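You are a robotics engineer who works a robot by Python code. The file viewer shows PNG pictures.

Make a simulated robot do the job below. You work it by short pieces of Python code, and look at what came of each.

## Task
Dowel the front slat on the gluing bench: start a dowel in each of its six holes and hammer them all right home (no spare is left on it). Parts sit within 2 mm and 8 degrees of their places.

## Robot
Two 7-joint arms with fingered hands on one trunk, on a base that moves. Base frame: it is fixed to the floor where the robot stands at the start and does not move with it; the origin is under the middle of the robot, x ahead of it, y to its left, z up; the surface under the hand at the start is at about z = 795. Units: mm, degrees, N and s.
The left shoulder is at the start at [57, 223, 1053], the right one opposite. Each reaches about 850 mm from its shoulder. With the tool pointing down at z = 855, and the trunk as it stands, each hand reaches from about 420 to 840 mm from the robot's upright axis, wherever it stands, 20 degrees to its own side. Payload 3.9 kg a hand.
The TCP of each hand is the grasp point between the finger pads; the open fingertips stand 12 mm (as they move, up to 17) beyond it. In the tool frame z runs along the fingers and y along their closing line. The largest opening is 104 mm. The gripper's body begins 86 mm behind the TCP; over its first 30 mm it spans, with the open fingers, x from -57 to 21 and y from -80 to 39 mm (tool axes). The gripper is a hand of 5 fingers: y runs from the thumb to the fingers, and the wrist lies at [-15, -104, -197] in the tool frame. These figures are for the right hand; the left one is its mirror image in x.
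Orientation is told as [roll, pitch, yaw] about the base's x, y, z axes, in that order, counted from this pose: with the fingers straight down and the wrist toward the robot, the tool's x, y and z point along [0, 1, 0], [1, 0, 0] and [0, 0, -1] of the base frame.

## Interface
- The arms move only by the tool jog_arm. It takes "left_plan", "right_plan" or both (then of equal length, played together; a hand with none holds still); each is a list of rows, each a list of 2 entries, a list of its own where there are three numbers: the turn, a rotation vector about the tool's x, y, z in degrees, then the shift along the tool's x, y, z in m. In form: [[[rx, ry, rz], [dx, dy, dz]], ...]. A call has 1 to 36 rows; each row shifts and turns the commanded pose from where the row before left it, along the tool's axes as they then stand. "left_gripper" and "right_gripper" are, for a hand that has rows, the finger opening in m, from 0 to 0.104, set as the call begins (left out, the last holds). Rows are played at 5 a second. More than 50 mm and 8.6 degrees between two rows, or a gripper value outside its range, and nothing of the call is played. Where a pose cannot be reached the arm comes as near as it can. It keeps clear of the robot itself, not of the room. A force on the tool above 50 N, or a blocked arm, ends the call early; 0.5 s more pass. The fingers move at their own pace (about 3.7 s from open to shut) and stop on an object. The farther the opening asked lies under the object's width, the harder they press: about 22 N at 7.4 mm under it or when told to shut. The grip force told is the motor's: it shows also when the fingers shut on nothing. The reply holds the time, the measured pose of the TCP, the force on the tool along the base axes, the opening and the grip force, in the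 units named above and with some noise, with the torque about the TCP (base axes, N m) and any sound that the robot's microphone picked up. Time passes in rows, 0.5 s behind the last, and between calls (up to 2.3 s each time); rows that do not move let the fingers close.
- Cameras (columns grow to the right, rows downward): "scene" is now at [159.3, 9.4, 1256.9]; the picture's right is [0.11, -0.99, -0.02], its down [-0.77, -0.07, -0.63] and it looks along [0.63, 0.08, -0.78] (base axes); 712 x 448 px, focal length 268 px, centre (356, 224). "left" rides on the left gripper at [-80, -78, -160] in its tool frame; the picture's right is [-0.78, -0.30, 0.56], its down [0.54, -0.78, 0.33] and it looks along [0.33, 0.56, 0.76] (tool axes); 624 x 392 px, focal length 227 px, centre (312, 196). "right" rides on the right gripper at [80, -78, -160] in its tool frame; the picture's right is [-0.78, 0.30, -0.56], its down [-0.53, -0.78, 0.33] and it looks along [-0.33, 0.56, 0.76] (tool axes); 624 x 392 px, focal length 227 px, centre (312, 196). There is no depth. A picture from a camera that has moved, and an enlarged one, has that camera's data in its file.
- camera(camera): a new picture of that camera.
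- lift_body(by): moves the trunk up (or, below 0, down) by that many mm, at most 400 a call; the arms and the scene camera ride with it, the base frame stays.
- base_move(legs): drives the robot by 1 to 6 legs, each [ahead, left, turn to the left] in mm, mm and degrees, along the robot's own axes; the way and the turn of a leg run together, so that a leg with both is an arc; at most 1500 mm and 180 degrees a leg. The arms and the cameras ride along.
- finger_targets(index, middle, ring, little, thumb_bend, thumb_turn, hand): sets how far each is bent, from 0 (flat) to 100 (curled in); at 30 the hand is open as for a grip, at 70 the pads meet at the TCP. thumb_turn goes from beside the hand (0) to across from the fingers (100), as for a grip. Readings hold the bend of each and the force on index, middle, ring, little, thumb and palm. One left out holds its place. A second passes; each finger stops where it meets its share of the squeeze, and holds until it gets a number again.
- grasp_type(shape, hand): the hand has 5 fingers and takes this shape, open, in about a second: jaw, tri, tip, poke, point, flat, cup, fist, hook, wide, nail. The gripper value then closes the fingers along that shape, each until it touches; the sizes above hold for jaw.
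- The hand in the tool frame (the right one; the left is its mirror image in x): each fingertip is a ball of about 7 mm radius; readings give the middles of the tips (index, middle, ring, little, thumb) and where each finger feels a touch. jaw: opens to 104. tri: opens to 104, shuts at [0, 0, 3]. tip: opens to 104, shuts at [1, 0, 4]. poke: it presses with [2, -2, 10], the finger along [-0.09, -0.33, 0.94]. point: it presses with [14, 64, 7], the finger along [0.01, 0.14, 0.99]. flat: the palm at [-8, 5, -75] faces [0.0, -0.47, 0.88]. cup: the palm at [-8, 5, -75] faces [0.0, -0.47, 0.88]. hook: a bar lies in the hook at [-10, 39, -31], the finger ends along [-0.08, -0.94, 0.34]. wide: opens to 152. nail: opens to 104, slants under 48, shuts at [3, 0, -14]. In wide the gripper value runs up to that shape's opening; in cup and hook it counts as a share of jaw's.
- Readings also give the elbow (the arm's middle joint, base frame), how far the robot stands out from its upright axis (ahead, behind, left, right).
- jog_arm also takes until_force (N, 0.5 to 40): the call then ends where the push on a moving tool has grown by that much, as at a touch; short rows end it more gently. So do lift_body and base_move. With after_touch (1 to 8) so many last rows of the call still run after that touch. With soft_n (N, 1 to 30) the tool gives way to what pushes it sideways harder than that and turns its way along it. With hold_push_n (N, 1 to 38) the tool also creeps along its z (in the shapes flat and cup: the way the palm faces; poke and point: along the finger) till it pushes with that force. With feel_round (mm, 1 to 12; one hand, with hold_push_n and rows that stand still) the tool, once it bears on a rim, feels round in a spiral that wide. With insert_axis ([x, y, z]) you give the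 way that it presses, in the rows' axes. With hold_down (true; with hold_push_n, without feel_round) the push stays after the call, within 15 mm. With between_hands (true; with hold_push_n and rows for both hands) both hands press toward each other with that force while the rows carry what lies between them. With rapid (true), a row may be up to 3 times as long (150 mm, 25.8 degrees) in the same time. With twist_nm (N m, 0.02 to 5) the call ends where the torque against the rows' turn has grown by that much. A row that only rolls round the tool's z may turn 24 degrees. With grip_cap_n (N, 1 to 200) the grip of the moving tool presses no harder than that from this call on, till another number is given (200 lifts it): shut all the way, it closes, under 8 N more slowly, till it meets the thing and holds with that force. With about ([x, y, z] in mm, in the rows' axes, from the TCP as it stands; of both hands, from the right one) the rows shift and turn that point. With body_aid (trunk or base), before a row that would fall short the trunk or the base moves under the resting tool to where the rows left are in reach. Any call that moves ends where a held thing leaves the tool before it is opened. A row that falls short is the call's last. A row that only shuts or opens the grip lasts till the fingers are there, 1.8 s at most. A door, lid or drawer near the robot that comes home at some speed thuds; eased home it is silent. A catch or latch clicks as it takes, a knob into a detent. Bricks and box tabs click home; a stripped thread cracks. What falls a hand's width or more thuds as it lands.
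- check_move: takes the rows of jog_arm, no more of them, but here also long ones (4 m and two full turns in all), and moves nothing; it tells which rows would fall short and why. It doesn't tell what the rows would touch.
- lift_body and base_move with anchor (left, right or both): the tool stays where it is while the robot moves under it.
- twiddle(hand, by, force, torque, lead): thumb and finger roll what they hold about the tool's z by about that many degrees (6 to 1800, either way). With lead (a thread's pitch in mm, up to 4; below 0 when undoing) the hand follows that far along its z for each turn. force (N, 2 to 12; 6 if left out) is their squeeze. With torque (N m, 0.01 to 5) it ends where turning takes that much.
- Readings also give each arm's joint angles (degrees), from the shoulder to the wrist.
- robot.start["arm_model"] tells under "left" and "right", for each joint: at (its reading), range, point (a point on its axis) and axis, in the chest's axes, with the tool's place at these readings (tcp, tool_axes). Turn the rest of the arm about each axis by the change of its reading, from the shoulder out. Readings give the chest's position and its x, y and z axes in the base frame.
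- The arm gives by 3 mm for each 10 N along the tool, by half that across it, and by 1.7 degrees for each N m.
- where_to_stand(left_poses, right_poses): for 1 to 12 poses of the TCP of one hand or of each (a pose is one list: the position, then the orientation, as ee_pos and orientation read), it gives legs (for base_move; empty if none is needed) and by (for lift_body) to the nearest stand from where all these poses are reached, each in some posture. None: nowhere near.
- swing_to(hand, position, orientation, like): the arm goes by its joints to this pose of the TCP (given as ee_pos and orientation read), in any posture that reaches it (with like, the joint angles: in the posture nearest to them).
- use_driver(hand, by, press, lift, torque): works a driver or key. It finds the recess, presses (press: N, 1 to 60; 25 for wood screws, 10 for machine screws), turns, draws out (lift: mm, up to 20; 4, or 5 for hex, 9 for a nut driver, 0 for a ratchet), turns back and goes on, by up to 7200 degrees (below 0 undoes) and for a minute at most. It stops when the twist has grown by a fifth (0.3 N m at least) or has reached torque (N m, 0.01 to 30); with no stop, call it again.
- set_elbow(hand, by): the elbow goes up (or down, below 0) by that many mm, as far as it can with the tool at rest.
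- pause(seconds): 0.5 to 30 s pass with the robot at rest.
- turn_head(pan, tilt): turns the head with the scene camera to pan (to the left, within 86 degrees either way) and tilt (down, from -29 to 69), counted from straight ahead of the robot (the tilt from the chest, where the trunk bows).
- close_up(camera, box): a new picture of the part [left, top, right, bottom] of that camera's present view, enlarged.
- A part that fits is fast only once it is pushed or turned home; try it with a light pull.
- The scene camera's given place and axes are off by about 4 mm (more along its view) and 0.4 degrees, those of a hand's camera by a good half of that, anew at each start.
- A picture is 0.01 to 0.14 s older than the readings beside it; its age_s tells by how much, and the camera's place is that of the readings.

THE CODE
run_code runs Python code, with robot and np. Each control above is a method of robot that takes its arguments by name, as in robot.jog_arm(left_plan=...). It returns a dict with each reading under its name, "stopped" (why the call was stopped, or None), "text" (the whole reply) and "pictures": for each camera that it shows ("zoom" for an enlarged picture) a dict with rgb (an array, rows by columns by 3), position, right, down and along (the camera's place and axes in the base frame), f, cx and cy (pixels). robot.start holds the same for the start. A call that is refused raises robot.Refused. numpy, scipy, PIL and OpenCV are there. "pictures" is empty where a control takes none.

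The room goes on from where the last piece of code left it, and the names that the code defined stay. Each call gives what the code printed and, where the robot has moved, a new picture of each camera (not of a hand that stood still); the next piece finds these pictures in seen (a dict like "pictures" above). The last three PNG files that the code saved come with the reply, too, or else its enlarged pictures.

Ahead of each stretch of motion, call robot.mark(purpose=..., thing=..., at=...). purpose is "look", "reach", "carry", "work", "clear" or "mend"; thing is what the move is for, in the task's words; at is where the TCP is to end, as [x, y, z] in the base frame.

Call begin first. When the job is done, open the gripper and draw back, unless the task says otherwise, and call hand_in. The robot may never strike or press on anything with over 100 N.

Request:
begin()

```text
The code runs in /workdir/runs/start0.
time_s: 0.0
left_ee_pos: [548.4, 193.2, 1102.8]
left_orientation: [0.0, 0.1, 0.0]
left_ft_force: [0.6, 0.2, 0.1]
left_moment: [0.01, 0.02, 0.04]
left_gripper_width: 103.5
left_finger_force: 0.2
left_shape: jaw
left_bend: [30.0, 30.0, 30.0, 30.0, 30.0, 97.0]
left_finger forces: [0.0, 0.0, 0.0, 0.0, 0.0, 0.0]
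left_fingertips: [[-5.9, 58.5, 3.6], [11.5, 59.0, 3.1], [28.7, 59.6, 0.5], [43.4, 57.3, -18.5], [0.5, -59.5, 1.9]]
left_joint angles: [101.2, 31.9, -42.8, 94.4, 59.5, -115.4, 43.0]
left_elbow: [340.5, 383.8, 1077.5]
right_ee_pos: [545.9, -186.4, 1038.4]
right_orientation: [-0.1, 0.2, -0.1]
right_ft_force: [0.1, -0.5, 0.1]
right_moment: [-0.01, 0.02, -0.02]
right_gripper_width: 103.6
right_finger_force: 0.1
right_shape: jaw
right_bend: [30.0, 30.0, 30.0, 30.0, 30.0, 97.0]
right_finger forces: [0.1, 0.1, 0.0, 0.1, 0.0, 0.0]
right_fingertips: [[5.6, 58.2, 4.0], [-11.2, 59.1, 4.4], [-27.7, 58.8, 0.0], [-43.3, 56.7, -18.5], [0.1, -58.8, 1.0]]
right_joint angles: [99.4, 39.7, -54.6, 102.9, -115.6, 104.3, -128.9]
right_elbow: [320.0, -418.4, 1065.0]
trunk travel left (down, up): [-177.0, 214.0]
robot x, y, heading: [-1.2, 1.8, 0.0]
stands out: [624.0, 423.0, 465.0, 498.0]
chest position: [19.9, -0.1, 1059.7]
chest axes: [[0.9861, 0.0, -0.1661], [0.0, 1.0, 0.0001], [0.1661, -0.0001, 0.9861]]
head pan, tilt: [6.4, 41.4]
at 0 s; pictures: scene, right, left
```

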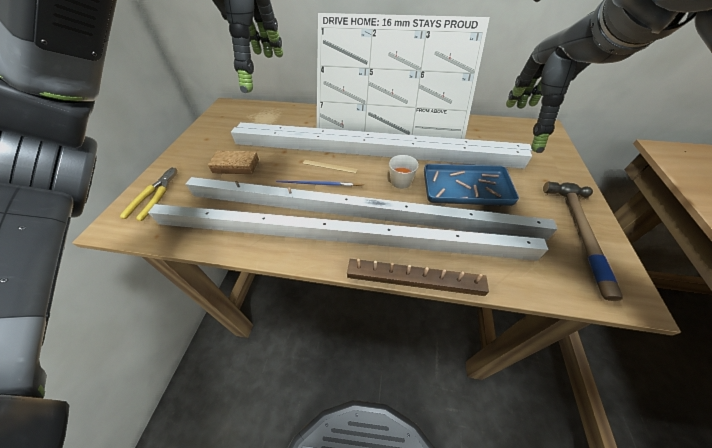

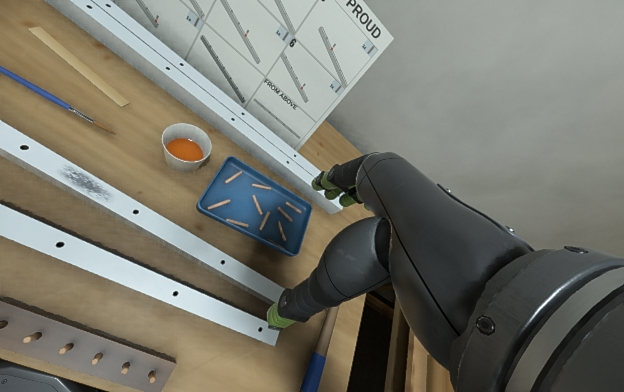

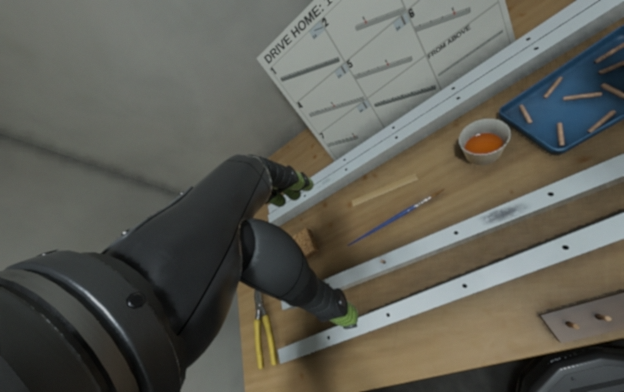

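```python
from PIL import Image
import json
print(robot.start.keys())
print(robot.start['arm_model'])
def save(p,name): Image.fromarray(p['rgb']).save(name)
r=robot.close_up(camera='scene',box=[305,0,505,145]); save(r['pictures']['zoom'],'a.png'); print(r['text'])
print({k:v for k,v in r['pictures']['zoom'].items() if k!='rgb'}, r['pictures']['zoom']['rgb'].shape)
r=robot.close_up(camera='scene',box=[335,210,515,310]); save(r['pictures']['zoom'],'b.png')
r=robot.close_up(camera='scene',box=[490,165,690,315]); save(r['pictures']['zoom'],'c.png')
```

```text
dict_keys(['stopped', 'text', 'time_s', 'left_ee_pos', 'left_orientation', 'left_ft_force', 'left_moment', 'left_gripper_width', 'left_finger_force', 'left_shape', 'left_bend', 'left_finger forces', 'left_fingertips', 'left_joint angles', 'left_elbow', 'right_ee_pos', 'right_orientation', 'right_ft_force', 'right_moment', 'right_gripper_width', 'right_finger_force', 'right_shape', 'right_bend', 'right_finger forces', 'right_fingertips', 'right_joint angles', 'right_elbow', 'trunk travel left (down, up)', 'robot x, y, heading', 'stands out', 'chest position', 'chest axes', 'head pan, tilt', 'pictures', 'arm_model'])
{'left': {'at': [101.2, 31.89, -42.79, 94.37, 59.48, -115.36, 42.99], 'range': [[-66.0, 170.0], [-23.0, 147.0], [-147.0, 147.0], [2.0, 144.0], [-164.0, 164.0], [-115.0, 115.0], [-172.0, 172.0]], 'point': [[37.3, 153.6, 0.3], [37.3, 223.1, 0.3], [119.1, 275.1, 16.7], [314.2, 384.7, 70.8], [345.0, 334.8, 150.3], [374.5, 208.2, 309.7], [414.4, 208.3, 271.9]], 'axis': [[0.0, -1.0, 0.0001], [-0.1966, 0.0001, 0.9805], [-0.8325, -0.5283, -0.1669], [0.5137, -0.6231, -0.5898], [-0.1435, 0.6154, -0.7751], [-0.4679, -0.7323, -0.4948], [-0.7265, -0.0001, 0.6871]], 'slides': [False, False, False, False, False, False, False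], 'tcp': [510.3, 193.2, 132.6], 'tool_axes': [[-0.0009, 1.0, -0.0008], [0.986, 0.001, 0.1667], [0.1667, -0.0006, -0.986]]}, 'right': {'at': [99.45, 39.65, -54.65, 102.86, -115.64, 104.35, -128.87], 'range': [[-66.0, 170.0], [-23.0, 147.0], [-147.0, 147.0], [2.0, 144.0], [-164.0, 164.0], [-115.0, 115.0], [-172.0, 172.0]], 'point': [[37.3, -153.4, 0.3], [37.3, -223.0, 0.3], [111.9, -285.7, 12.9], [294.3, -419.4, 55.5], [333.9, -356.1, 120.2], [382.7, -201.0, 246.1], [422.7, -201.0, 208.3]], 'axis': [[0.0, -1.0, 0.0001], [0.1667, -0.0001, -0.986], [0.7592, -0.6381, 0.1284], [-0.5, -0.4454, 0.7427], [0.2374, 0.7543, 0.6121], [-0.5345, 0.6276, -0.5661], [0.727, -0.0001, -0.6866]], 'slides': [False, False, False, False, False, False, False], 'tcp': [518.7, -186.0, 69.1], 'tool_axes': [[0.0001, 1.0, 0.0], [0.9859, -0.0001, 0.1674], [0.1674, -0.0001, -0.9859]]}}
3.09 times; it has an f, cx and cy of its own
{'position': array([ 159.3,    9.4, 1256.9]), 'right': array([ 0.1106, -0.9937, -0.0187]), 'down': array([-0.7725, -0.0741, -0.6307]), 'along': array([ 0.6253,  0.0842, -0.7758]), 'f': 828.4, 'cx': 204.6, 'cy': 692.1, 'age_s': 0.041} (448, 712, 3)
at 0 s; pictures: a.png, b.png, c.png
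```

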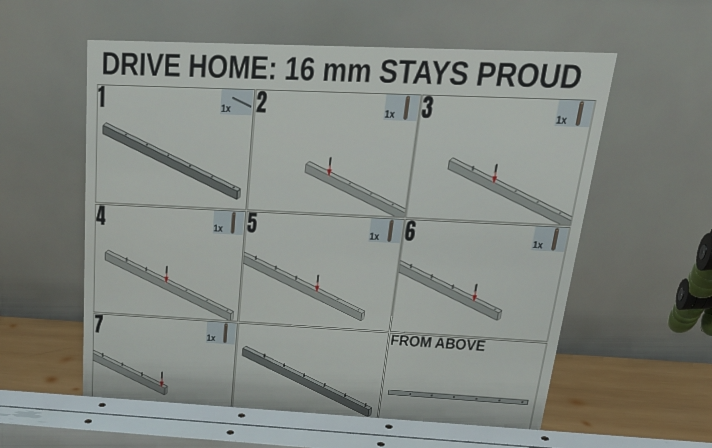

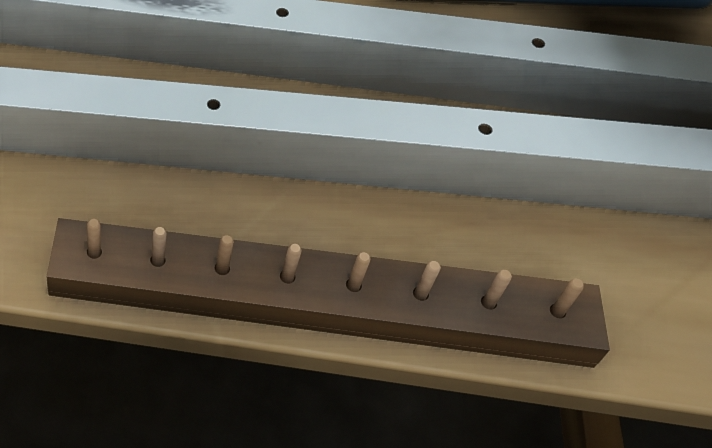

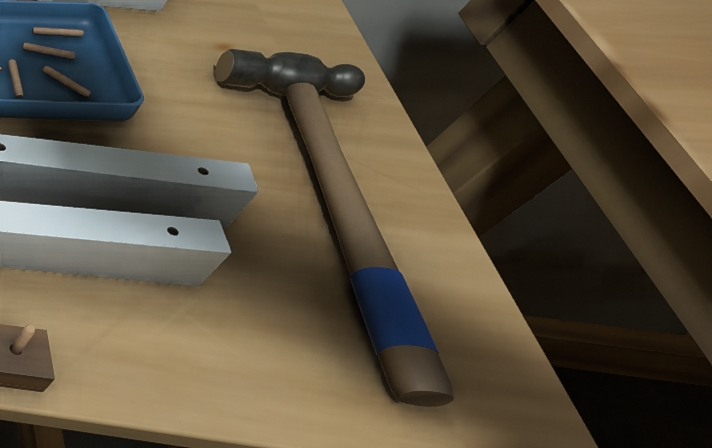

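```python
Z={}
def zoom(cam,box,name):
    r=robot.close_up(camera=cam,box=box); p=r['pictures']['zoom']; Z[name]=p; save(p,name+'.png'); return p
zoom('scene',[110,150,290,262],'s1')
zoom('scene',[240,160,420,272],'s2')
zoom('scene',[410,150,570,250],'s3')
print({k:v for k,v in robot.start['pictures']['scene'].items() if k!='rgb'})
print({k:v for k,v in robot.start['pictures']['right'].items() if k!='rgb'})
print({k:v for k,v in robot.start['pictures']['left'].items() if k!='rgb'})
```

```text
{'position': array([ 159.3,    9.4, 1256.9]), 'right': array([ 0.1106, -0.9937, -0.0187]), 'down': array([-0.7725, -0.0741, -0.6307]), 'along': array([ 0.6253,  0.0842, -0.7758]), 'f': 268.1, 'cx': 356.0, 'cy': 224.0, 'age_s': 0.041}
{'position': array([ 468.3, -106.6, 1198.9]), 'right': array([ 0.2975, -0.7758,  0.5564]), 'down': array([-0.7768, -0.5355, -0.3313]), 'along': array([ 0.555 , -0.3336, -0.762 ]), 'f': 227.4, 'cx': 312.0, 'cy': 196.0, 'age_s': 0.021}
{'position': array([ 471.3,  112.4, 1262.8]), 'right': array([-0.2964, -0.7767, -0.5556]), 'down': array([-0.7784,  0.5336, -0.3307]), 'along': array([ 0.5534,  0.3344, -0.7628]), 'f': 227.4, 'cx': 312.0, 'cy': 196.0, 'age_s': 0.031}
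at 0 s; pictures: s1.png, s2.png, s3.png
```

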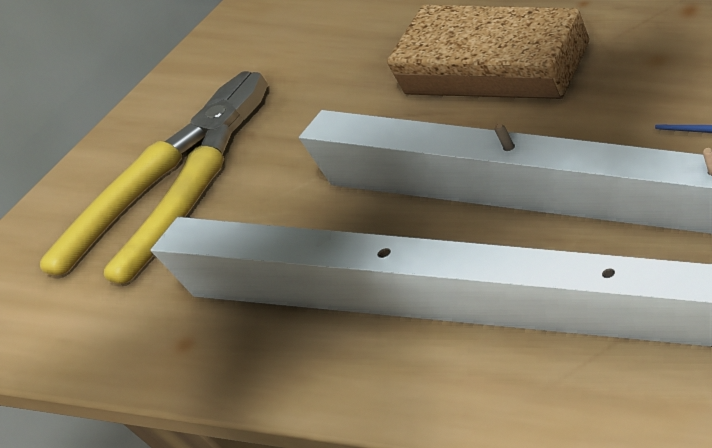

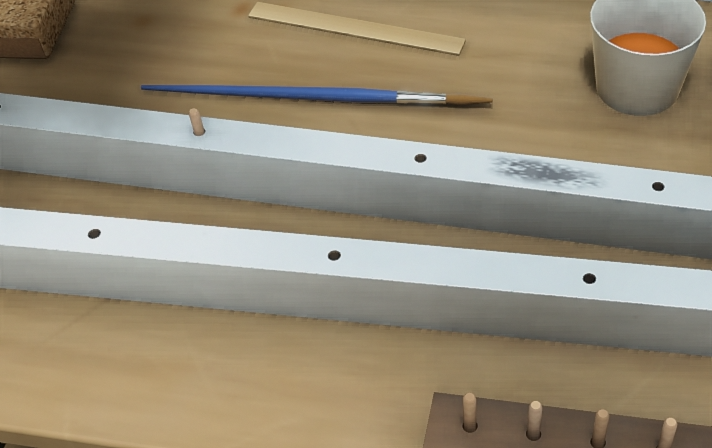

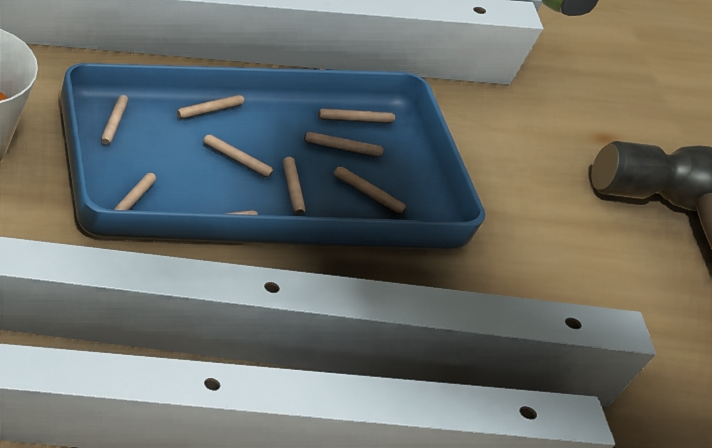

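```python
import cv2
from scipy.spatial.transform import Rotation as Rot
from scipy import ndimage as ndi
np.set_printoptions(precision=2,suppress=True,linewidth=160)
def ray(p,u,v):
    d=np.array(p['along'])+np.array(p['right'])*(u-p['cx'])/p['f']+np.array(p['down'])*(v-p['cy'])/p['f']
    return np.array(p['position'],float), d/np.linalg.norm(d)
def onz(p,u,v,z):
    o,d=ray(p,u,v); return o+d*(z-o[2])/d[2]
def proj(p,X):
    q=np.array(X,float)-np.array(p['position']); w=q@np.array(p['along'])
    return np.array([p['cx']+p['f']*(q@np.array(p['right']))/w, p['cy']+p['f']*(q@np.array(p['down']))/w])
def tri(rays):
    A=np.zeros((3,3));b=np.zeros(3)
    for o,d in rays:
        M=np.eye(3)-np.outer(d,d);A+=M;b+=M@o
    X=np.linalg.solve(A,b)
    return X,[float(np.linalg.norm(np.cross(X-o,d))) for o,d in rays]
def zoom_at(cam,u,v,k=6):
    W,H=(712,448) if cam=='scene' else (624,392)
    w,h=W/k,H/k
    l=min(max(u-w/2,0),W-w);t=min(max(v-h/2,0),H-h)
    return robot.close_up(camera=cam,box=[l,t,l+w,t+h])['pictures']['zoom']
def dark_blob(p,uv,rad=45):
    g=cv2.cvtColor(p['rgb'],cv2.COLOR_RGB2GRAY).astype(float)
    g=ndi.gaussian_filter(g,1)
    u,v=int(uv[0]),int(uv[1])
    u0,v0=max(u-rad,0),max(v-rad,0)
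    s=g[v0:v+rad,u0:u+rad]
    c=s[max(v-v0-12,0):v-v0+12,max(u-u0-12,0):u-u0+12]
    th=(np.percentile(s,80)+c.min())/2
    lab,n=ndi.label(s<th)
    best=None
    for i in range(1,n+1):
        ys,xs=np.nonzero(lab==i)
        if len(ys)<30 or ys.min()==0 or xs.min()==0 or ys.max()==s.shape[0]-1 or xs.max()==s.shape[1]-1: continue
        cc=np.array([xs.mean()+u0+.5,ys.mean()+v0+.5]); dd=np.linalg.norm(cc-uv)
        if best is None or dd<best[0]: best=(dd,cc,len(ys),xs.max()-xs.min()+1,ys.max()-ys.min()+1)
    return best
S0=robot.start['pictures']['scene'];R0=robot.start['pictures']['right'];L0=robot.start['pictures']['left']
hs=[(207,214),(264,219),(324.5,224.5),(389,230.3),(457.5,236),(533,243)]
HR={}
for i,(u,v) in enumerate(hs):
    rays=[]
    p=zoom_at('scene',u,v); X=onz(S0,u,v,835); b=dark_blob(p,proj(p,X)); 
    if b is None: print(i,'none'); save(p,'a.png'); continue
    rays.append(ray(p,*b[1])); X=onz(p,*b[1],835); HR[i]={'scene':rays[-1]}
    print(i,b,X, proj(R0,X),proj(L0,X))
```

```text
0 (np.float64(3.9793918483533774), array([356.51, 220.07]), 203, np.int64(19), np.int64(14)) [498.11 373.55 835.  ] [-651.14  -75.73] [326.28 333.96]
1 (np.float64(3.162171273884033), array([354.98, 220.97]), 215, np.int64(20), np.int64(14)) [495.7  247.72 835.  ] [-300.17   77.97] [386.02 310.97]
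2 (np.float64(3.1343677989690644), array([356.12, 220.9 ]), 227, np.int64(20), np.int64(16)) [493.28 118.95 835.  ] [-77.71 175.33] [462.91 281.34]
3 (np.float64(2.8574297499127046), array([356.17, 221.19]), 248, np.int64(20), np.int64(16)) [490.79 -11.81 835.  ] [ 74.76 242.1 ] [564.64 242.18]
4 (np.float64(1.186953439935227), array([357.3 , 224.37]), 263, np.int64(21), np.int64(17)) [ 488.25 -144.57  835.  ] [185.79 290.72] [705.53 187.95]
5 none
at 0 s; pictures: a.png
```

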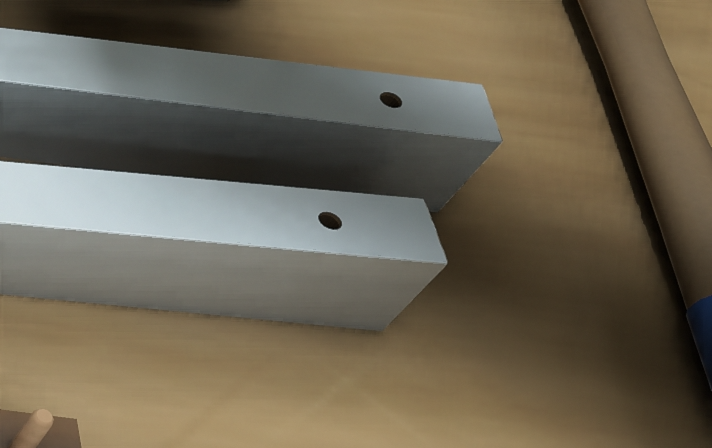

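```python
p=zoom_at('scene',528.7,242.4); b=dark_blob(p,np.array([356,224])); HR[5]={'scene':ray(p,*b[1])}; print(b)
def zuv(p,P0,u,v):
    o,d=ray(P0,u,v); return proj(p,o+d*400)
for i,(u,v) in {3:(60,244.5),4:(175.5,294),5:(261,330)}.items():
    p=zoom_at('right',u,v); b=dark_blob(p,zuv(p,R0,u,v)); print(i,b); HR[i]['right']=ray(p,*b[1])
save(p,'a.png')
for i,(u,v) in {0:(328,339),1:(387.5,315),2:(465,285.5),3:(566,247)}.items():
    p=zoom_at('left',u,v); b=dark_blob(p,zuv(p,L0,u,v)); print(i,b); 
    if b: HR[i]['left']=ray(p,*b[1])
save(p,'b.png')
for i in range(6):
    print(i,list(HR[i]),tri(list(HR[i].values())))
print(tri([HR[3]['left'],HR[3]['right']]))
```

```text
(np.float64(0.4056446366216107), array([356.1 , 224.39]), 296, np.int64(24), np.int64(17))
3 (np.float64(1.6504132475738538), array([312.37, 197.55]), 1534, np.int64(54), np.int64(37))
4 (np.float64(1.7220693937617715), array([312.31, 194.23]), 927, np.int64(36), np.int64(34))
5 (np.float64(4.284546763023388), array([308.2 , 193.84]), 629, np.int64(26), np.int64(32))
0 (np.float64(8.627853238931037), array([316.43, 188.56]), 328, np.int64(17), np.int64(24))
1 (np.float64(4.402690673785796), array([316.42, 196.58]), 452, np.int64(23), np.int64(25))
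2 (np.float64(3.4756128089905074), array([310.25, 198.94]), 665, np.int64(31), np.int64(28))
3 (np.float64(4.2863957679092595), array([309.48, 199.48]), 1058, np.int64(45), np.int64(31))
0 ['scene', 'left'] (array([490.46, 365.17, 844.51]), [0.13946427193237923, 0.13946427193229544])
1 ['scene', 'left'] (array([488.83, 243.71, 843.53]), [0.7540974404848385, 0.7540974404847236])
2 ['scene', 'left'] (array([487.19, 118.74, 842.06]), [1.7010458493092477, 1.7010458493091718])
3 ['scene', 'right', 'left'] (array([483.61,  -7.72, 844.15]), [3.625585167299327, 1.912891371360841, 2.308008868887162])
4 ['scene', 'right'] (array([ 479.38, -137.2 ,  847.54]), [2.9310623757339336, 2.931062375733916])
5 ['scene', 'right'] (array([ 477.44, -264.15,  845.76]), [3.4416993680578774, 3.441699368057928])
(array([483.68,  -5.76, 843.37]), [0.950011764365274, 0.9500117643650617])
at 0 s; pictures: a.png, b.png
```

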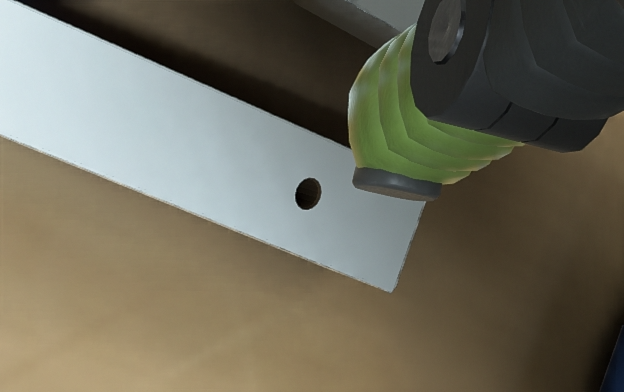

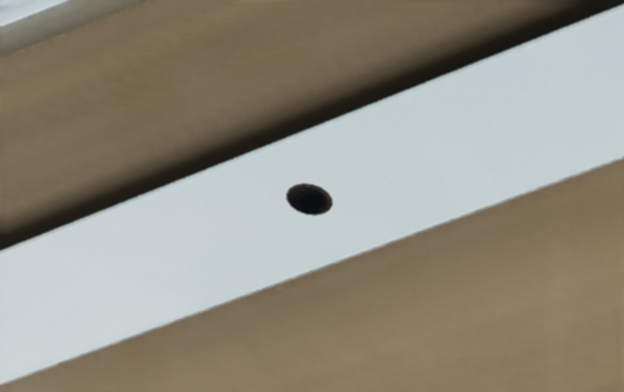

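```python
Z['ra']=zoom_at('scene',385,272); save(Z['ra'],'a.png')
Z['rb']=zoom_at('scene',455,278); save(Z['rb'],'b.png')
Z['rc']=zoom_at('right',105,355,k=4); save(Z['rc'],'c.png')
```

```text
at 0 s; pictures: a.png, b.png, c.png
```

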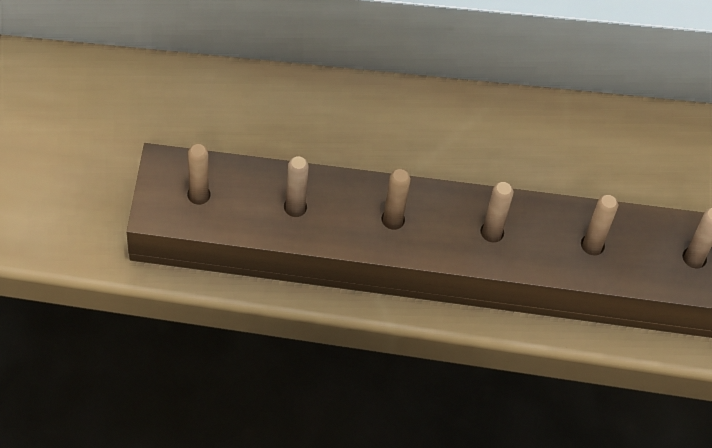

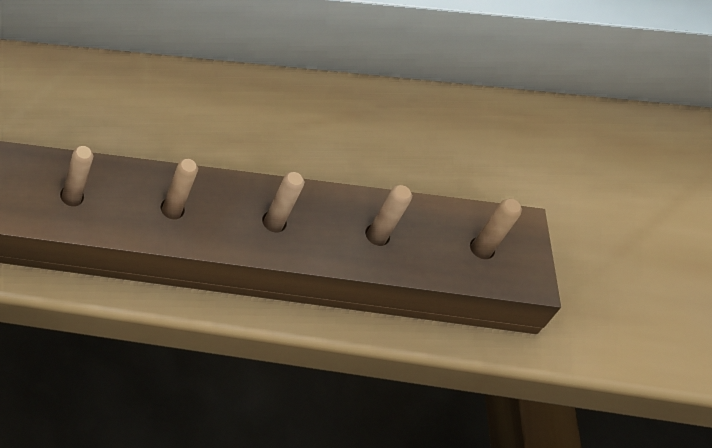

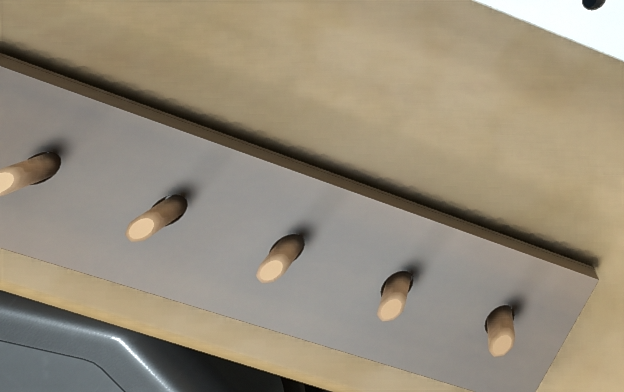

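```python
F={('h',i):dict(HR[i]) for i in range(6)}
tops_a=[(198,149.5),(298.5,162.5),(400.5,175),(504,188),(609,201.5)]
tops_b=[(83.5,152),(188.5,165),(294.5,178.5),(402,191.5),(511.5,205)]
for j in range(3): F[('d',j)]={'scene':ray(Z['ra'],*tops_a[j])}
for j in range(3,8): F[('d',j)]={'scene':ray(Z['rb'],*tops_b[j-3])}
for j,uv in {4:(141,229),5:(270,270),6:(391,308),7:(501,344)}.items(): F[('d',j)]['right']=ray(Z['rc'],*uv)
for j in range(4,8): print(j,tri(list(F[('d',j)].values())))
F[('c',0)]={'scene':ray(Z['rb'],545,209),'right':ray(Z['rc'],598,279)}; print(tri(list(F[('c',0)].values())))
# second slat holes
P0={'scene':S0,'right':R0,'left':L0}
for k,(u,v) in enumerate([(346.2,200),(406.2,207.3),(471,214.5)]):
    X=onz(S0,u,v,845); F[('g',k)]={}
    for cam in P0:
        uv=proj(P0[cam],X)
        if 8<uv[0]<(704 if cam=='scene' else 616) and 8<uv[1]<384:
            p=zoom_at(cam,*uv); b=dark_blob(p,proj(p,X),rad=70)
            if b is None:
                g=ndi.gaussian_filter(cv2.cvtColor(p['rgb'],cv2.COLOR_RGB2GRAY).astype(float),3); q=proj(p,X).astype(int)
                s=g[max(q[1]-35,0):q[1]+35,max(q[0]-35,0):q[0]+35]; yy,xx=np.unravel_index(s.argmin(),s.shape)
                b=dark_blob(p,np.array([xx+max(q[0]-35,0),yy+max(q[1]-35,0)]),rad=45)
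            print(k,cam,uv,b)
            if b: F[('g',k)][cam]=ray(p,*b[1])
    print(tri(list(F[('g',k)].values())))
Z['rl']=zoom_at('left',580,322,k=5); save(Z['rl'],'a.png')
Z['bl']=zoom_at('scene',385,140,k=4); save(Z['bl'],'b.png')
Z['br']=zoom_at('right',205,90,k=4); save(Z['br'],'c.png')
```

```text
4 (array([401.78, -75.86, 851.8 ]), [2.6172217409390117, 2.6172217409390117])
5 (array([ 400.51, -105.04,  851.47]), [2.8687684550051347, 2.868768455005135])
6 (array([ 399.38, -134.51,  851.08]), [2.878346790886983, 2.87834679088701])
7 (array([ 398.01, -163.82,  851.03]), [3.039229423892772, 3.0392294238929165])
(array([ 412.61, -184.13,  825.51]), [3.3110856282088954, 3.31108562820888])
0 scene [346.2 200. ] (np.float64(3.669117995370543), array([356.89, 220.47]), 181, np.int64(18), np.int64(13))
0 right [ 28.5  150.25] (np.float64(29.06287116949926), array([146.32, 180.63]), 1381, np.int64(56), np.int64(32))
0 left [459.81 232.48] (np.float64(22.31203836179912), array([289.86, 198.63]), 521, np.int64(28), np.int64(23))
(array([556.06,  84.99, 845.81]), [2.9228411125576423, 1.2814935994827343, 2.078339949650553])
1 scene [406.2 207.3] (np.float64(4.668126852459303), array([357.22, 219.53]), 196, np.int64(19), np.int64(13))
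1 right [139.18 214.71] (np.float64(26.03438926169789), array([291.5 , 179.77]), 909, np.int64(39), np.int64(30))
1 left [557.77 193.37] (np.float64(7.355563489283202), array([305.55, 199.92]), 59, np.int64(14), np.int64(10))
(array([544.99, -42.39, 849.03]), [2.3979033212389473, 2.04954317427375, 0.5283820609625791])
2 scene [471.01 214.5 ] (np.float64(1.3132589671694546), array([356.79, 222.84]), 215, np.int64(20), np.int64(14))
2 right [226.98 264.24] (np.float64(26.95307270998216), array([287.49, 184.39]), 633, np.int64(29), np.int64(28))
(array([ 536.27, -170.02,  848.36]), [3.0768101502027223, 3.0768101502028307])
at 0 s; pictures: a.png, b.png, c.png
```

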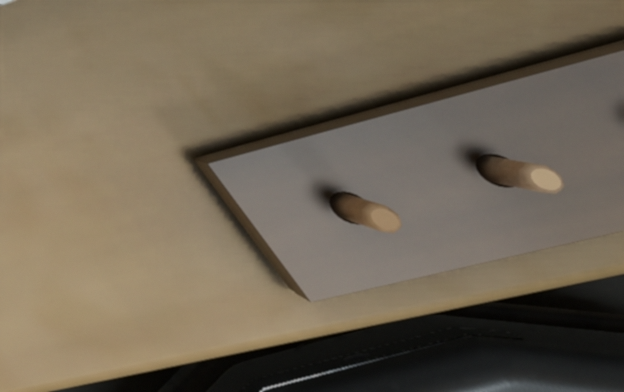

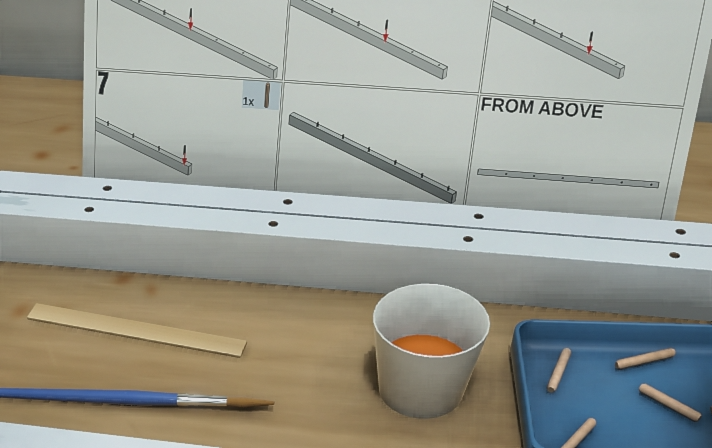

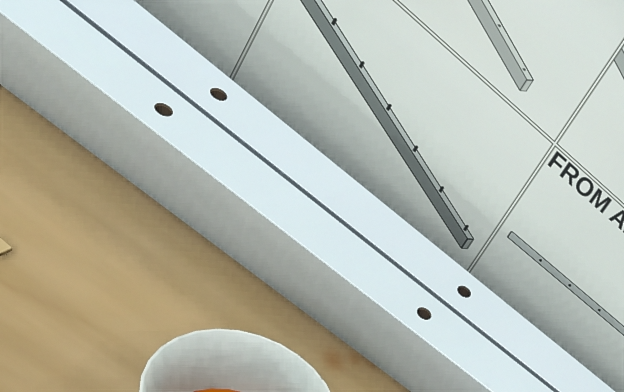

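```python
from scipy.optimize import least_squares
F[('g',1)].pop('left')
for k,(a,b) in enumerate(zip([(273,224),(288,202),(468,239),(478.5,216)],[(163.5,109.5),(218.5,94),(424,313.5),(464,291.5)])):
    ba=dark_blob(Z['bl'],np.array(a),rad=10); bb=dark_blob(Z['br'],np.array(b),rad=14)
    print(ba,bb)
    F[('g',3+k)]={'scene':ray(Z['bl'],*(ba[1] if ba else a)),'right':ray(Z['br'],*(bb[1] if bb else b))}
    X,_=tri(list(F[('g',3+k)].values())); uv=proj(L0,X); print(X,uv)
F[('d',0)]['left']=ray(Z['rl'],381,218);F[('d',1)]['left']=ray(Z['rl'],545,180)
F[('c',1)]={'scene':ray(Z['ra'],144,143),'left':ray(Z['rl'],208,163)}
F[('c',2)]={'scene':ray(Z['ra'],127,232),'left':ray(Z['rl'],310,300)}
keys=list(F); cams=['scene','right','left']
def corr(r,c): return r[0]+c[:3], Rot.from_rotvec(np.radians(c[3:])).apply(r[1])
def res(x):
    C={c:x[6*i:6*i+6] for i,c in enumerate(cams)}; zs=dict(zip('hdc',x[18:21])); zs['g']=zs['h']; P=x[21:].reshape(-1,3); out=[]
    for c in cams:
        s=1 if c=='scene' else .55
        out+=list(C[c][:3]/(3*s))+list(C[c][3:]/(.3*s))
    for k,X in zip(keys,P):
        for c,r in F[k].items():
            o,d=corr(r,C[c]); out+=list(np.cross(X-o,d)/.25)
        out.append((X[2]-zs[k[0]])/.15)
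    return np.array(out)
X0=[]
for k in keys:
    o,d=F[k]['scene']; z={'h':845,'g':845,'d':848,'c':822}[k[0]]; X0.append(o+d*(z-o[2])/d[2])
sol=least_squares(res,np.r_[np.zeros(18),845,848,822,np.ravel(X0)])
print(sol.cost,sol.x[:18].reshape(3,6),sol.x[18:21])
PT=dict(zip(keys,sol.x[21:].reshape(-1,3)))
for k in keys: print(k,PT[k])
CC={c:sol.x[6*i:6*i+6] for i,c in enumerate(cams)}
```

```text
(np.float64(0.5189317136741493), array([273.5 , 223.86]), 36, np.int64(9), np.int64(6)) (np.float64(0.21880639694172357), array([163.48, 109.72]), 161, np.int64(17), np.int64(13))
[765.1   62.83 854.76] [400.58 136.22]
(np.float64(0.2688226645950821), array([287.78, 201.84]), 32, np.int64(8), np.int64(5)) (np.float64(0.3986167338480623), array([218.59,  94.39]), 143, np.int64(17), np.int64(13))
[789.82  55.51 855.38] [397.58 126.25]
(np.float64(0.33486659067671026), array([468.28, 239.18]), 41, np.int64(9), np.int64(6)) (np.float64(0.27987735266183844), array([424.16, 313.73]), 119, np.int64(14), np.int64(12))
[756.5  -60.75 856.72] [464.96  96.03]
(np.float64(0.4852391819627696), array([478.61, 216.47]), 38, np.int64(9), np.int64(5)) (np.float64(0.2069029452779323), array([464.08, 291.69]), 106, np.int64(13), np.int64(11))
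[780.62 -67.79 857.69] [460.02  86.1 ]
6.916714406294086 [[ 2.02  3.87 -3.66 -0.04  0.18  0.11]
 [ 0.04 -0.99 -0.88 -0.12 -0.1   0.04]
 [-0.65 -0.18  1.98  0.02  0.09 -0.02]] [840.63 845.72 819.64]
('h', 0) [489.54 368.54 840.64]
('h', 1) [487.53 245.96 840.63]
('h', 2) [485.47 120.4  840.64]
('h', 3) [483.4   -7.1  840.64]
('h', 4) [ 481.32 -136.69  840.62]
('h', 5) [ 479.27 -264.34  840.62]
('d', 0) [407.84  44.1  845.69]
('d', 1) [406.28  14.35 845.73]
('d', 2) [405.19 -15.37 845.72]
('d', 3) [403.9  -44.95 845.72]
('d', 4) [402.55 -74.68 845.74]
('d', 5) [ 401.34 -104.13  845.72]
('d', 6) [ 400.28 -133.81  845.71]
('d', 7) [ 399.   -163.37  845.72]
('c', 0) [ 413.84 -183.97  819.66]
('g', 0) [556.78  86.47 840.63]
('g', 1) [548.2  -40.78 840.63]
('g', 2) [ 539.37 -170.07  840.62]
('g', 3) [777.71  68.36 840.63]
('g', 4) [804.    61.04 840.63]
('g', 5) [771.49 -58.92 840.63]
('g', 6) [797.71 -66.21 840.63]
('c', 1) [424.18  62.84 819.64]
('c', 2) [392.82  64.06 819.61]
at 0 s; pictures: none, as the robot has not moved
```

```python
def cz(p,cam,u,v,z):
    o,d=corr(ray(p,u,v),CC[cam]); return o+d*(z-o[2])/d[2]
def height(p,cam,top,bot,ztop):
    T=cz(p,cam,*top,ztop); o,d=corr(ray(p,*bot),CC[cam])
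    X,e=tri([(T,np.array([0,0,1.])),(o,d)]); return T,X,e
p=zoom_at('scene',533,243)
print('slat end',height(p,'scene',(447,264),(385,331),840.6), cz(p,'scene',424,198.5,840.6))
print('slat left',height(Z['s1'],'scene',(151,251),(194,296),840.6), cz(Z['s1'],'scene',178,217,840.6))
print('rack',height(Z['rb'],'scene',(560,307),(539,334),819.6))
print('rack',height(Z['ra'],'scene',(127,232),(130,260),819.6))
for a,b in [((320,114),(395,118)),((205,138),(272,173)),((178,114),(244,100))]:
    print(np.linalg.norm(cz(Z['s3'],'scene',*a,803)-cz(Z['s3'],'scene',*b,803)))
print('dia',np.linalg.norm(cz(Z['ra'],'scene',288,175,838)-cz(Z['ra'],'scene',308,177,838)))
print('done dowel',height(Z['s2'],'scene',(199,131),(194,111),840.6))
Z['h1']=zoom_at('scene',575,205); save(Z['h1'],'a.png')
Z['h2']=zoom_at('scene',598,268); save(Z['h2'],'b.png')
Z['sh']=zoom_at('scene',405,105); save(Z['sh'],'c.png')
```

```text
slat end (array([ 466.33, -294.33,  840.6 ]), array([ 466.1 , -294.56,  802.72]), [0.32130895324562386, 0.3213089532457256]) [ 490.82 -295.31  840.6 ]
slat left (array([478.97, 493.37, 840.6 ]), array([479.07, 493.3 , 802.54]), [0.12031276269715603, 0.1203127626971952]) [503.59 493.39 840.6 ]
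rack (array([ 382.54, -182.56,  819.6 ]), array([ 382.41, -182.71,  801.87]), [0.19651720754909702, 0.1965172075491202])
rack (array([392.66,  64.12, 819.6 ]), array([392.67,  64.06, 801.65]), [0.0634564721383398, 0.06345647213836263])
40.60163604254817
40.701492904164695
41.31251752973136
dia 5.918288091975898
done dowel (array([565.98, 212.11, 840.6 ]), array([566.07, 211.93, 855.61]), [0.20671622300215503, 0.20671622300208048])
at 0 s; pictures: a.png, b.png, c.png
```

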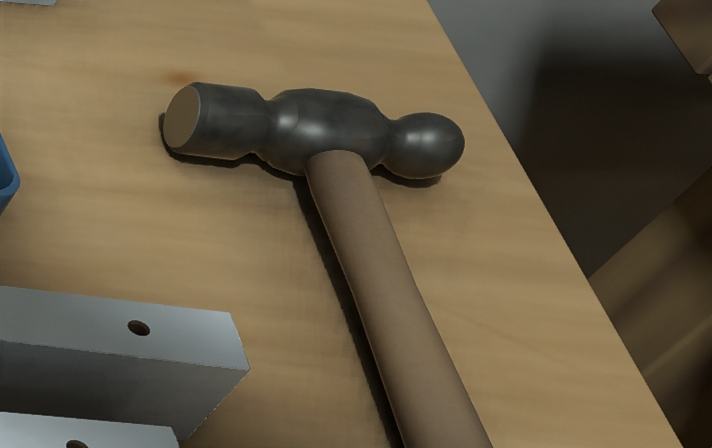

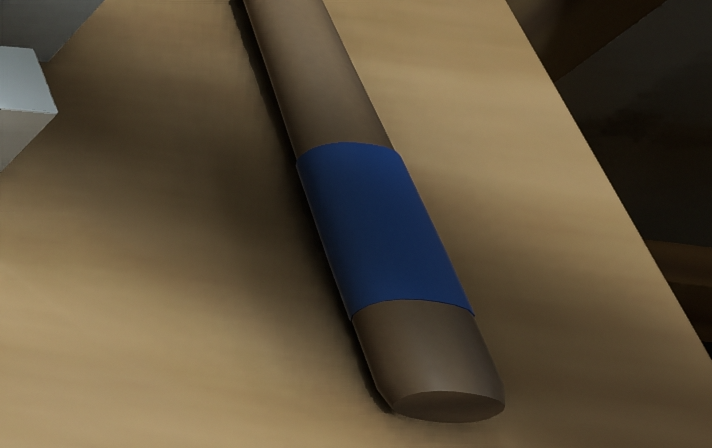

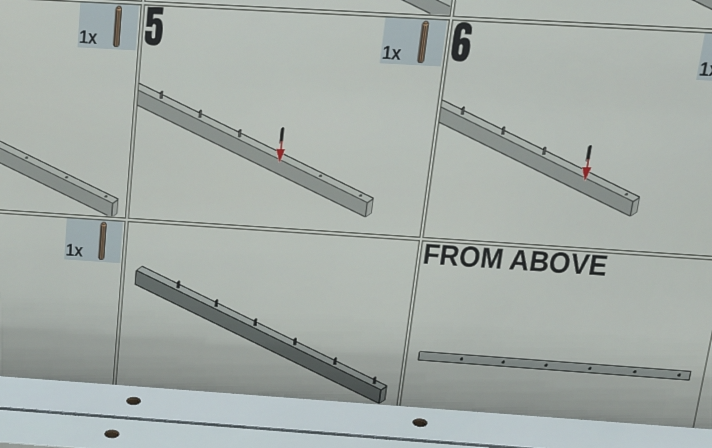

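```python
B0=np.array([[0,1,0],[1,0,0],[0,0,-1.]]).T
def RM(rpy): return Rot.from_euler('xyz',rpy,degrees=True).as_matrix()@B0
def RPY(R): return Rot.from_matrix(R@B0.T).as_euler('xyz',degrees=True)
ST=dict(robot.start)
def upd(r):
    ST.update({k:v for k,v in r.items() if k!='pictures'}); return r
def pose(h): return np.array(ST[h+'_ee_pos'],float),RM(ST[h+'_orientation'])
def rows_from(p,R,poses):
    rows=[]
    for q,Q in poses:
        rows.append([list(map(float,np.degrees(Rot.from_matrix(R.T@Q).as_rotvec()))),list(map(float,R.T@(np.array(q)-p)/1000))]); p,R=np.array(q,float),Q
    return rows
def chk(h,poses):
    p,R=pose(h); r=robot.check_move(**{h+'_plan':rows_from(p,R,[(np.array(q,float),RM(o) if np.shape(o)==(3,) else o) for q,o in poses])}); return r['text']
for yaw in (0,-20,-35):
    print('L',yaw,chk('left',[([408,44,900],[0,0,yaw]),([408,44,838],[0,0,yaw]),([405,-15,900],[0,0,yaw]),([405,-15,838],[0,0,yaw]),([485,120,870],[0,0,yaw]),([489,368,870],[0,0,yaw])]))
    print('R',-yaw,chk('right',[([399,-163,900],[0,0,-yaw]),([399,-163,838],[0,0,-yaw]),([401,-104,900],[0,0,-yaw]),([401,-104,838],[0,0,-yaw]),([483,-7,870],[0,0,-yaw]),([479,-264,870],[0,0,-yaw])]))
for n,uv,z in [('face',(182,117),816),('peen',(432,145),816),('headc',(322,130),816),('neck',(336,172),816)]:
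    print(n,cz(Z['h1'],'scene',*uv,z))
for n,uv,z in [('butt',(448,406),815),('buttL',(392,405),815),('buttR',(505,407),815),('tapeL',(352,320),815),('tapeR',(475,317),815),('tapeL2',(296,163),815),('tapeR2',(401,157),815)]:
    print(n,cz(Z['h2'],'scene',*uv,z))
```

```text
L 0 every row is in reach
left fingertips at the last pose, as now bent (base frame): [[546.0, 362.0, 868.0], [547.0, 379.0, 867.0], [548.0, 396.0, 871.0], [545.0, 411.0, 890.0], [429.0, 368.0, 869.0]]
R 0 every row is in reach
right fingertips at the last pose, as now bent (base frame): [[536.0, -257.0, 868.0], [537.0, -274.0, 867.0], [537.0, -291.0, 871.0], [535.0, -306.0, 890.0], [419.0, -264.0, 869.0]]
L -20 every row is in reach
left fingertips at the last pose, as now bent (base frame): [[540.0, 342.0, 868.0], [547.0, 358.0, 867.0], [554.0, 374.0, 871.0], [556.0, 389.0, 890.0], [432.0, 388.0, 869.0]]
R 20 every row is in reach
right fingertips at the last pose, as now bent (base frame): [[531.0, -238.0, 868.0], [537.0, -254.0, 867.0], [543.0, -269.0, 871.0], [547.0, -284.0, 890.0], [423.0, -284.0, 869.0]]
L -35 every row is in reach
left fingertips at the last pose, as now bent (base frame): [[532.0, 330.0, 868.0], [542.0, 343.0, 867.0], [553.0, 356.0, 871.0], [559.0, 370.0, 890.0], [439.0, 402.0, 869.0]]
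R 35 every row is in reach
right fingertips at the last pose, as now bent (base frame): [[522.0, -225.0, 868.0], [533.0, -239.0, 867.0], [543.0, -252.0, 871.0], [550.0, -266.0, 890.0], [430.0, -297.0, 869.0]]
face [ 663.19 -364.52  816.  ]
peen [ 656.01 -452.01  816.  ]
headc [ 660.66 -414.48  816.  ]
neck [ 637.75 -411.14  816.  ]
butt [ 394.55 -388.9   815.  ]
buttL [ 393.24 -373.66  815.  ]
buttR [ 395.88 -404.37  815.  ]
tapeL [ 419.44 -374.12  815.  ]
tapeR [ 424.09 -409.54  815.  ]
tapeL2 [ 473.7  -380.52  815.  ]
tapeR2 [ 479.25 -413.47  815.  ]
at 0 s; pictures: scene
```

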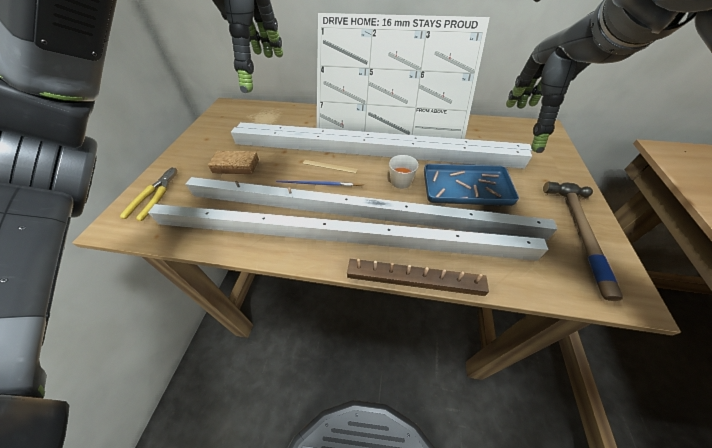

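```python
from scipy.spatial.transform import Slerp
from scipy.interpolate import CubicSpline
def bez(P,t):
    P=[np.array(q,float) for q in P]
    while len(P)>1: P=[(1-t)*a+t*b for a,b in zip(P[:-1],P[1:])]
    return P[0]
def path(p,R,ctrl,Q,step=40,astep=7,nmin=2,rot=(0,1)):
    "Bezier path from p by control points ctrl (last = goal), eased"
    P=[p]+list(ctrl); ts=np.linspace(0,1,200); C=np.array([bez(P,t) for t in ts])
    s=np.r_[0,np.cumsum(np.linalg.norm(np.diff(C,axis=0),axis=1))]+ts*1e-6; L=s[-1]
    rv=Rot.from_matrix(R.T@Q).as_rotvec(); A=np.degrees(np.linalg.norm(rv))/(rot[1]-rot[0])
    n=max(nmin,int(np.ceil(1.35*max(L/step,A/astep))))
    a=.25; vm=1/(1-a)
    def e(t): return vm*t*t/(2*a) if t<a else (1-vm*(1-t)**2/(2*a) if t>1-a else vm*(t-a/2))
    out=[]
    for i in range(1,n+1):
        f=e(i/n); g=np.clip((f-rot[0])/(rot[1]-rot[0]),0,1)
        out.append((bez(P,np.interp(f*L,s,ts)),R@Rot.from_rotvec(rv*g).as_matrix()))
    return out
def brief(r,h):
    print('t',r.get('time_s'),'stopped',r.get('stopped'),'pos',r[h+'_ee_pos'],'ori',r[h+'_orientation'],'F',r[h+'_ft_force'],'M',r[h+'_moment'],'w',r[h+'_gripper_width'],'gf',r[h+'_finger_force'],'ff',r.get(h+'_finger forces'))
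    for k in r:
        if k not in robot.start and k not in('pictures',): print('   ',k,':',r[k])
def play(h,poses,grip=None,start=None,still=0,**kw):
    p,R=start if start else pose(h); rows=rows_from(p,R,poses)+[[[0,0,0],[0,0,0]]]*still
    a={h+'_plan':rows}
    if grip is not None: a[h+'_gripper']=grip/1000
    r=upd(robot.jog_arm(**a,**kw)); brief(r,h); return r
def go(h,ctrl,o=None,grip=None,step=40,astep=7,nmin=2,rot=(0,1),**kw):
    p,R=pose(h); Q=R if o is None else (RM(o) if np.shape(o)==(3,) else o)
    return play(h,path(p,R,ctrl,Q,step,astep,nmin,rot),grip,**kw)
OL=[0,0,-30]
robot.mark(purpose='reach',thing='dowel',at=[409,45,838])
r=upd(robot.grasp_type(shape='tip',hand='left')); print(r['left_fingertips'],r['left_bend'])
r=go('left',[[409,45,990],[409,45,872]],OL,grip=26)
print(r['text'])
```

```text
[[-0.5, 57.7, 1.8], [8.9, -3.2, -42.8], [25.1, -6.2, -51.7], [36.8, -8.8, -55.2], [0.5, -59.5, 1.9]] [31.0, 90.0, 93.0, 92.0, 30.0, 97.0]
t 4.3 stopped None pos [406.1, 45.5, 874.2] ori [0.1, 0.1, -29.8] F [-0.3, 0.0, -0.2] M [0.02, 0.03, 0.0] w 25.9 gf 0.1 ff [0.1, 0.0, 0.0, 0.0, 0.1, 0.1]
    left joints allow a turn about the tool's z of : [230.0, -140.0]
time_s: 4.3
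left_ee_pos: [406.1, 45.5, 874.2]
left_orientation: [0.1, 0.1, -29.8]
left_ft_force: [-0.3, 0.0, -0.2]
left_moment: [0.02, 0.03, 0.0]
left_gripper_width: 25.9
left_finger_force: 0.1
left_shape: tip
left_bend: [59.0, 93.0, 95.0, 96.0, 60.0, 100.0]
left_finger forces: [0.1, 0.0, 0.0, 0.0, 0.1, 0.1]
left_fingertips: [[0.4, 19.7, 4.2], [8.8, -4.0, -47.3], [25.0, -7.2, -54.5], [36.4, -7.8, -61.9], [-0.1, -21.2, 2.3]]
left_joint angles: [85.4, 36.5, -71.3, 133.0, 55.6, -87.8, 60.9]
left_elbow: [325.8, 401.7, 993.8]
right_ee_pos: [546.0, -186.9, 1038.2]
right_orientation: [-0.1, 0.2, -0.1]
right_ft_force: [0.4, -0.6, 0.0]
right_moment: [0.03, 0.02, 0.0]
right_gripper_width: 103.6
right_finger_force: 0.0
right_shape: jaw
right_bend: [30.0, 30.0, 30.0, 30.0, 30.0, 97.0]
right_finger forces: [0.1, 0.1, 0.1, 0.0, 0.0, 0.0]
right_fingertips: [[5.6, 58.2, 4.0], [-11.2, 59.1, 4.4], [-27.7, 58.8, 0.0], [-43.3, 56.7, -18.5], [0.1, -58.8, 1.0]]
right_joint angles: [99.2, 39.7, -54.7, 102.7, -115.7, 104.2, -129.0]
right_elbow: [319.3, -421.3, 1065.0]
left joints allow a turn about the tool's z of: [230.0, -140.0]
trunk travel left (down, up): [-177.0, 214.0]
robot x, y, heading: [-1.2, 1.8, 0.0]
stands out: [622.0, 422.0, 473.0, 499.0]
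chest position: [19.1, 0.6, 1059.5]
chest axes: [[0.9864, 0.0001, -0.1643], [0.0, 1.0, 0.0003], [0.1643, -0.0003, 0.9864]]
head pan, tilt: [6.4, 41.4]
at 4 s; pictures: scene, left
```

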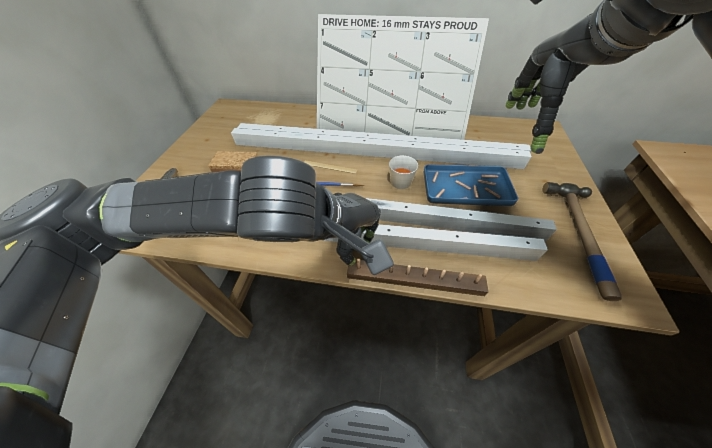

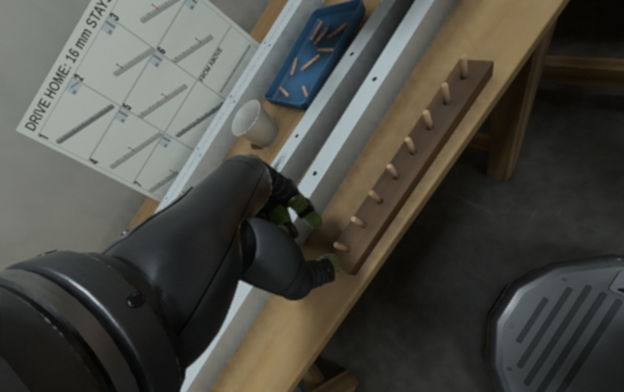

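```python
L1=seen['left']
def draw(p,pts,name,gain=1.0):
    im=np.clip(p['rgb'].astype(float)*gain,0,255).astype(np.uint8).copy()
    for X in pts:
        u,v=proj(p,X)
        if abs(u)<3000 and abs(v)<3000: cv2.drawMarker(im,(int(round(u-.5)),int(round(v-.5))),(255,0,0),cv2.MARKER_CROSS,7,1)
    Image.fromarray(im).save(name)
def tips(h):
    p,R=pose(h); return [p+R@np.array(t) for t in ST[h+'_fingertips']]
Z['l1a']=zoom_at('left',335,238,k=4); draw(Z['l1a'],[PT[('d',j)] for j in range(3)]+[tips('left')[0],tips('left')[4]],'a.png',1.6)
Z['l1b']=zoom_at('left',440,100,k=4); draw(Z['l1b'],[PT[('d',j)] for j in range(3,8)],'b.png',1.6)
Z['l1c']=zoom_at('left',365,165,k=4); draw(Z['l1c'],[PT[('d',j)] for j in range(2,6)]+[PT[('h',3)]],'c.png',1.6)
print(Z['l1a']['position'],L1['position'])
```

```text
[ 299.4   13.4 1033.7] [ 299.4   13.4 1033.7]
at 4 s; pictures: a.png, b.png, c.png
```

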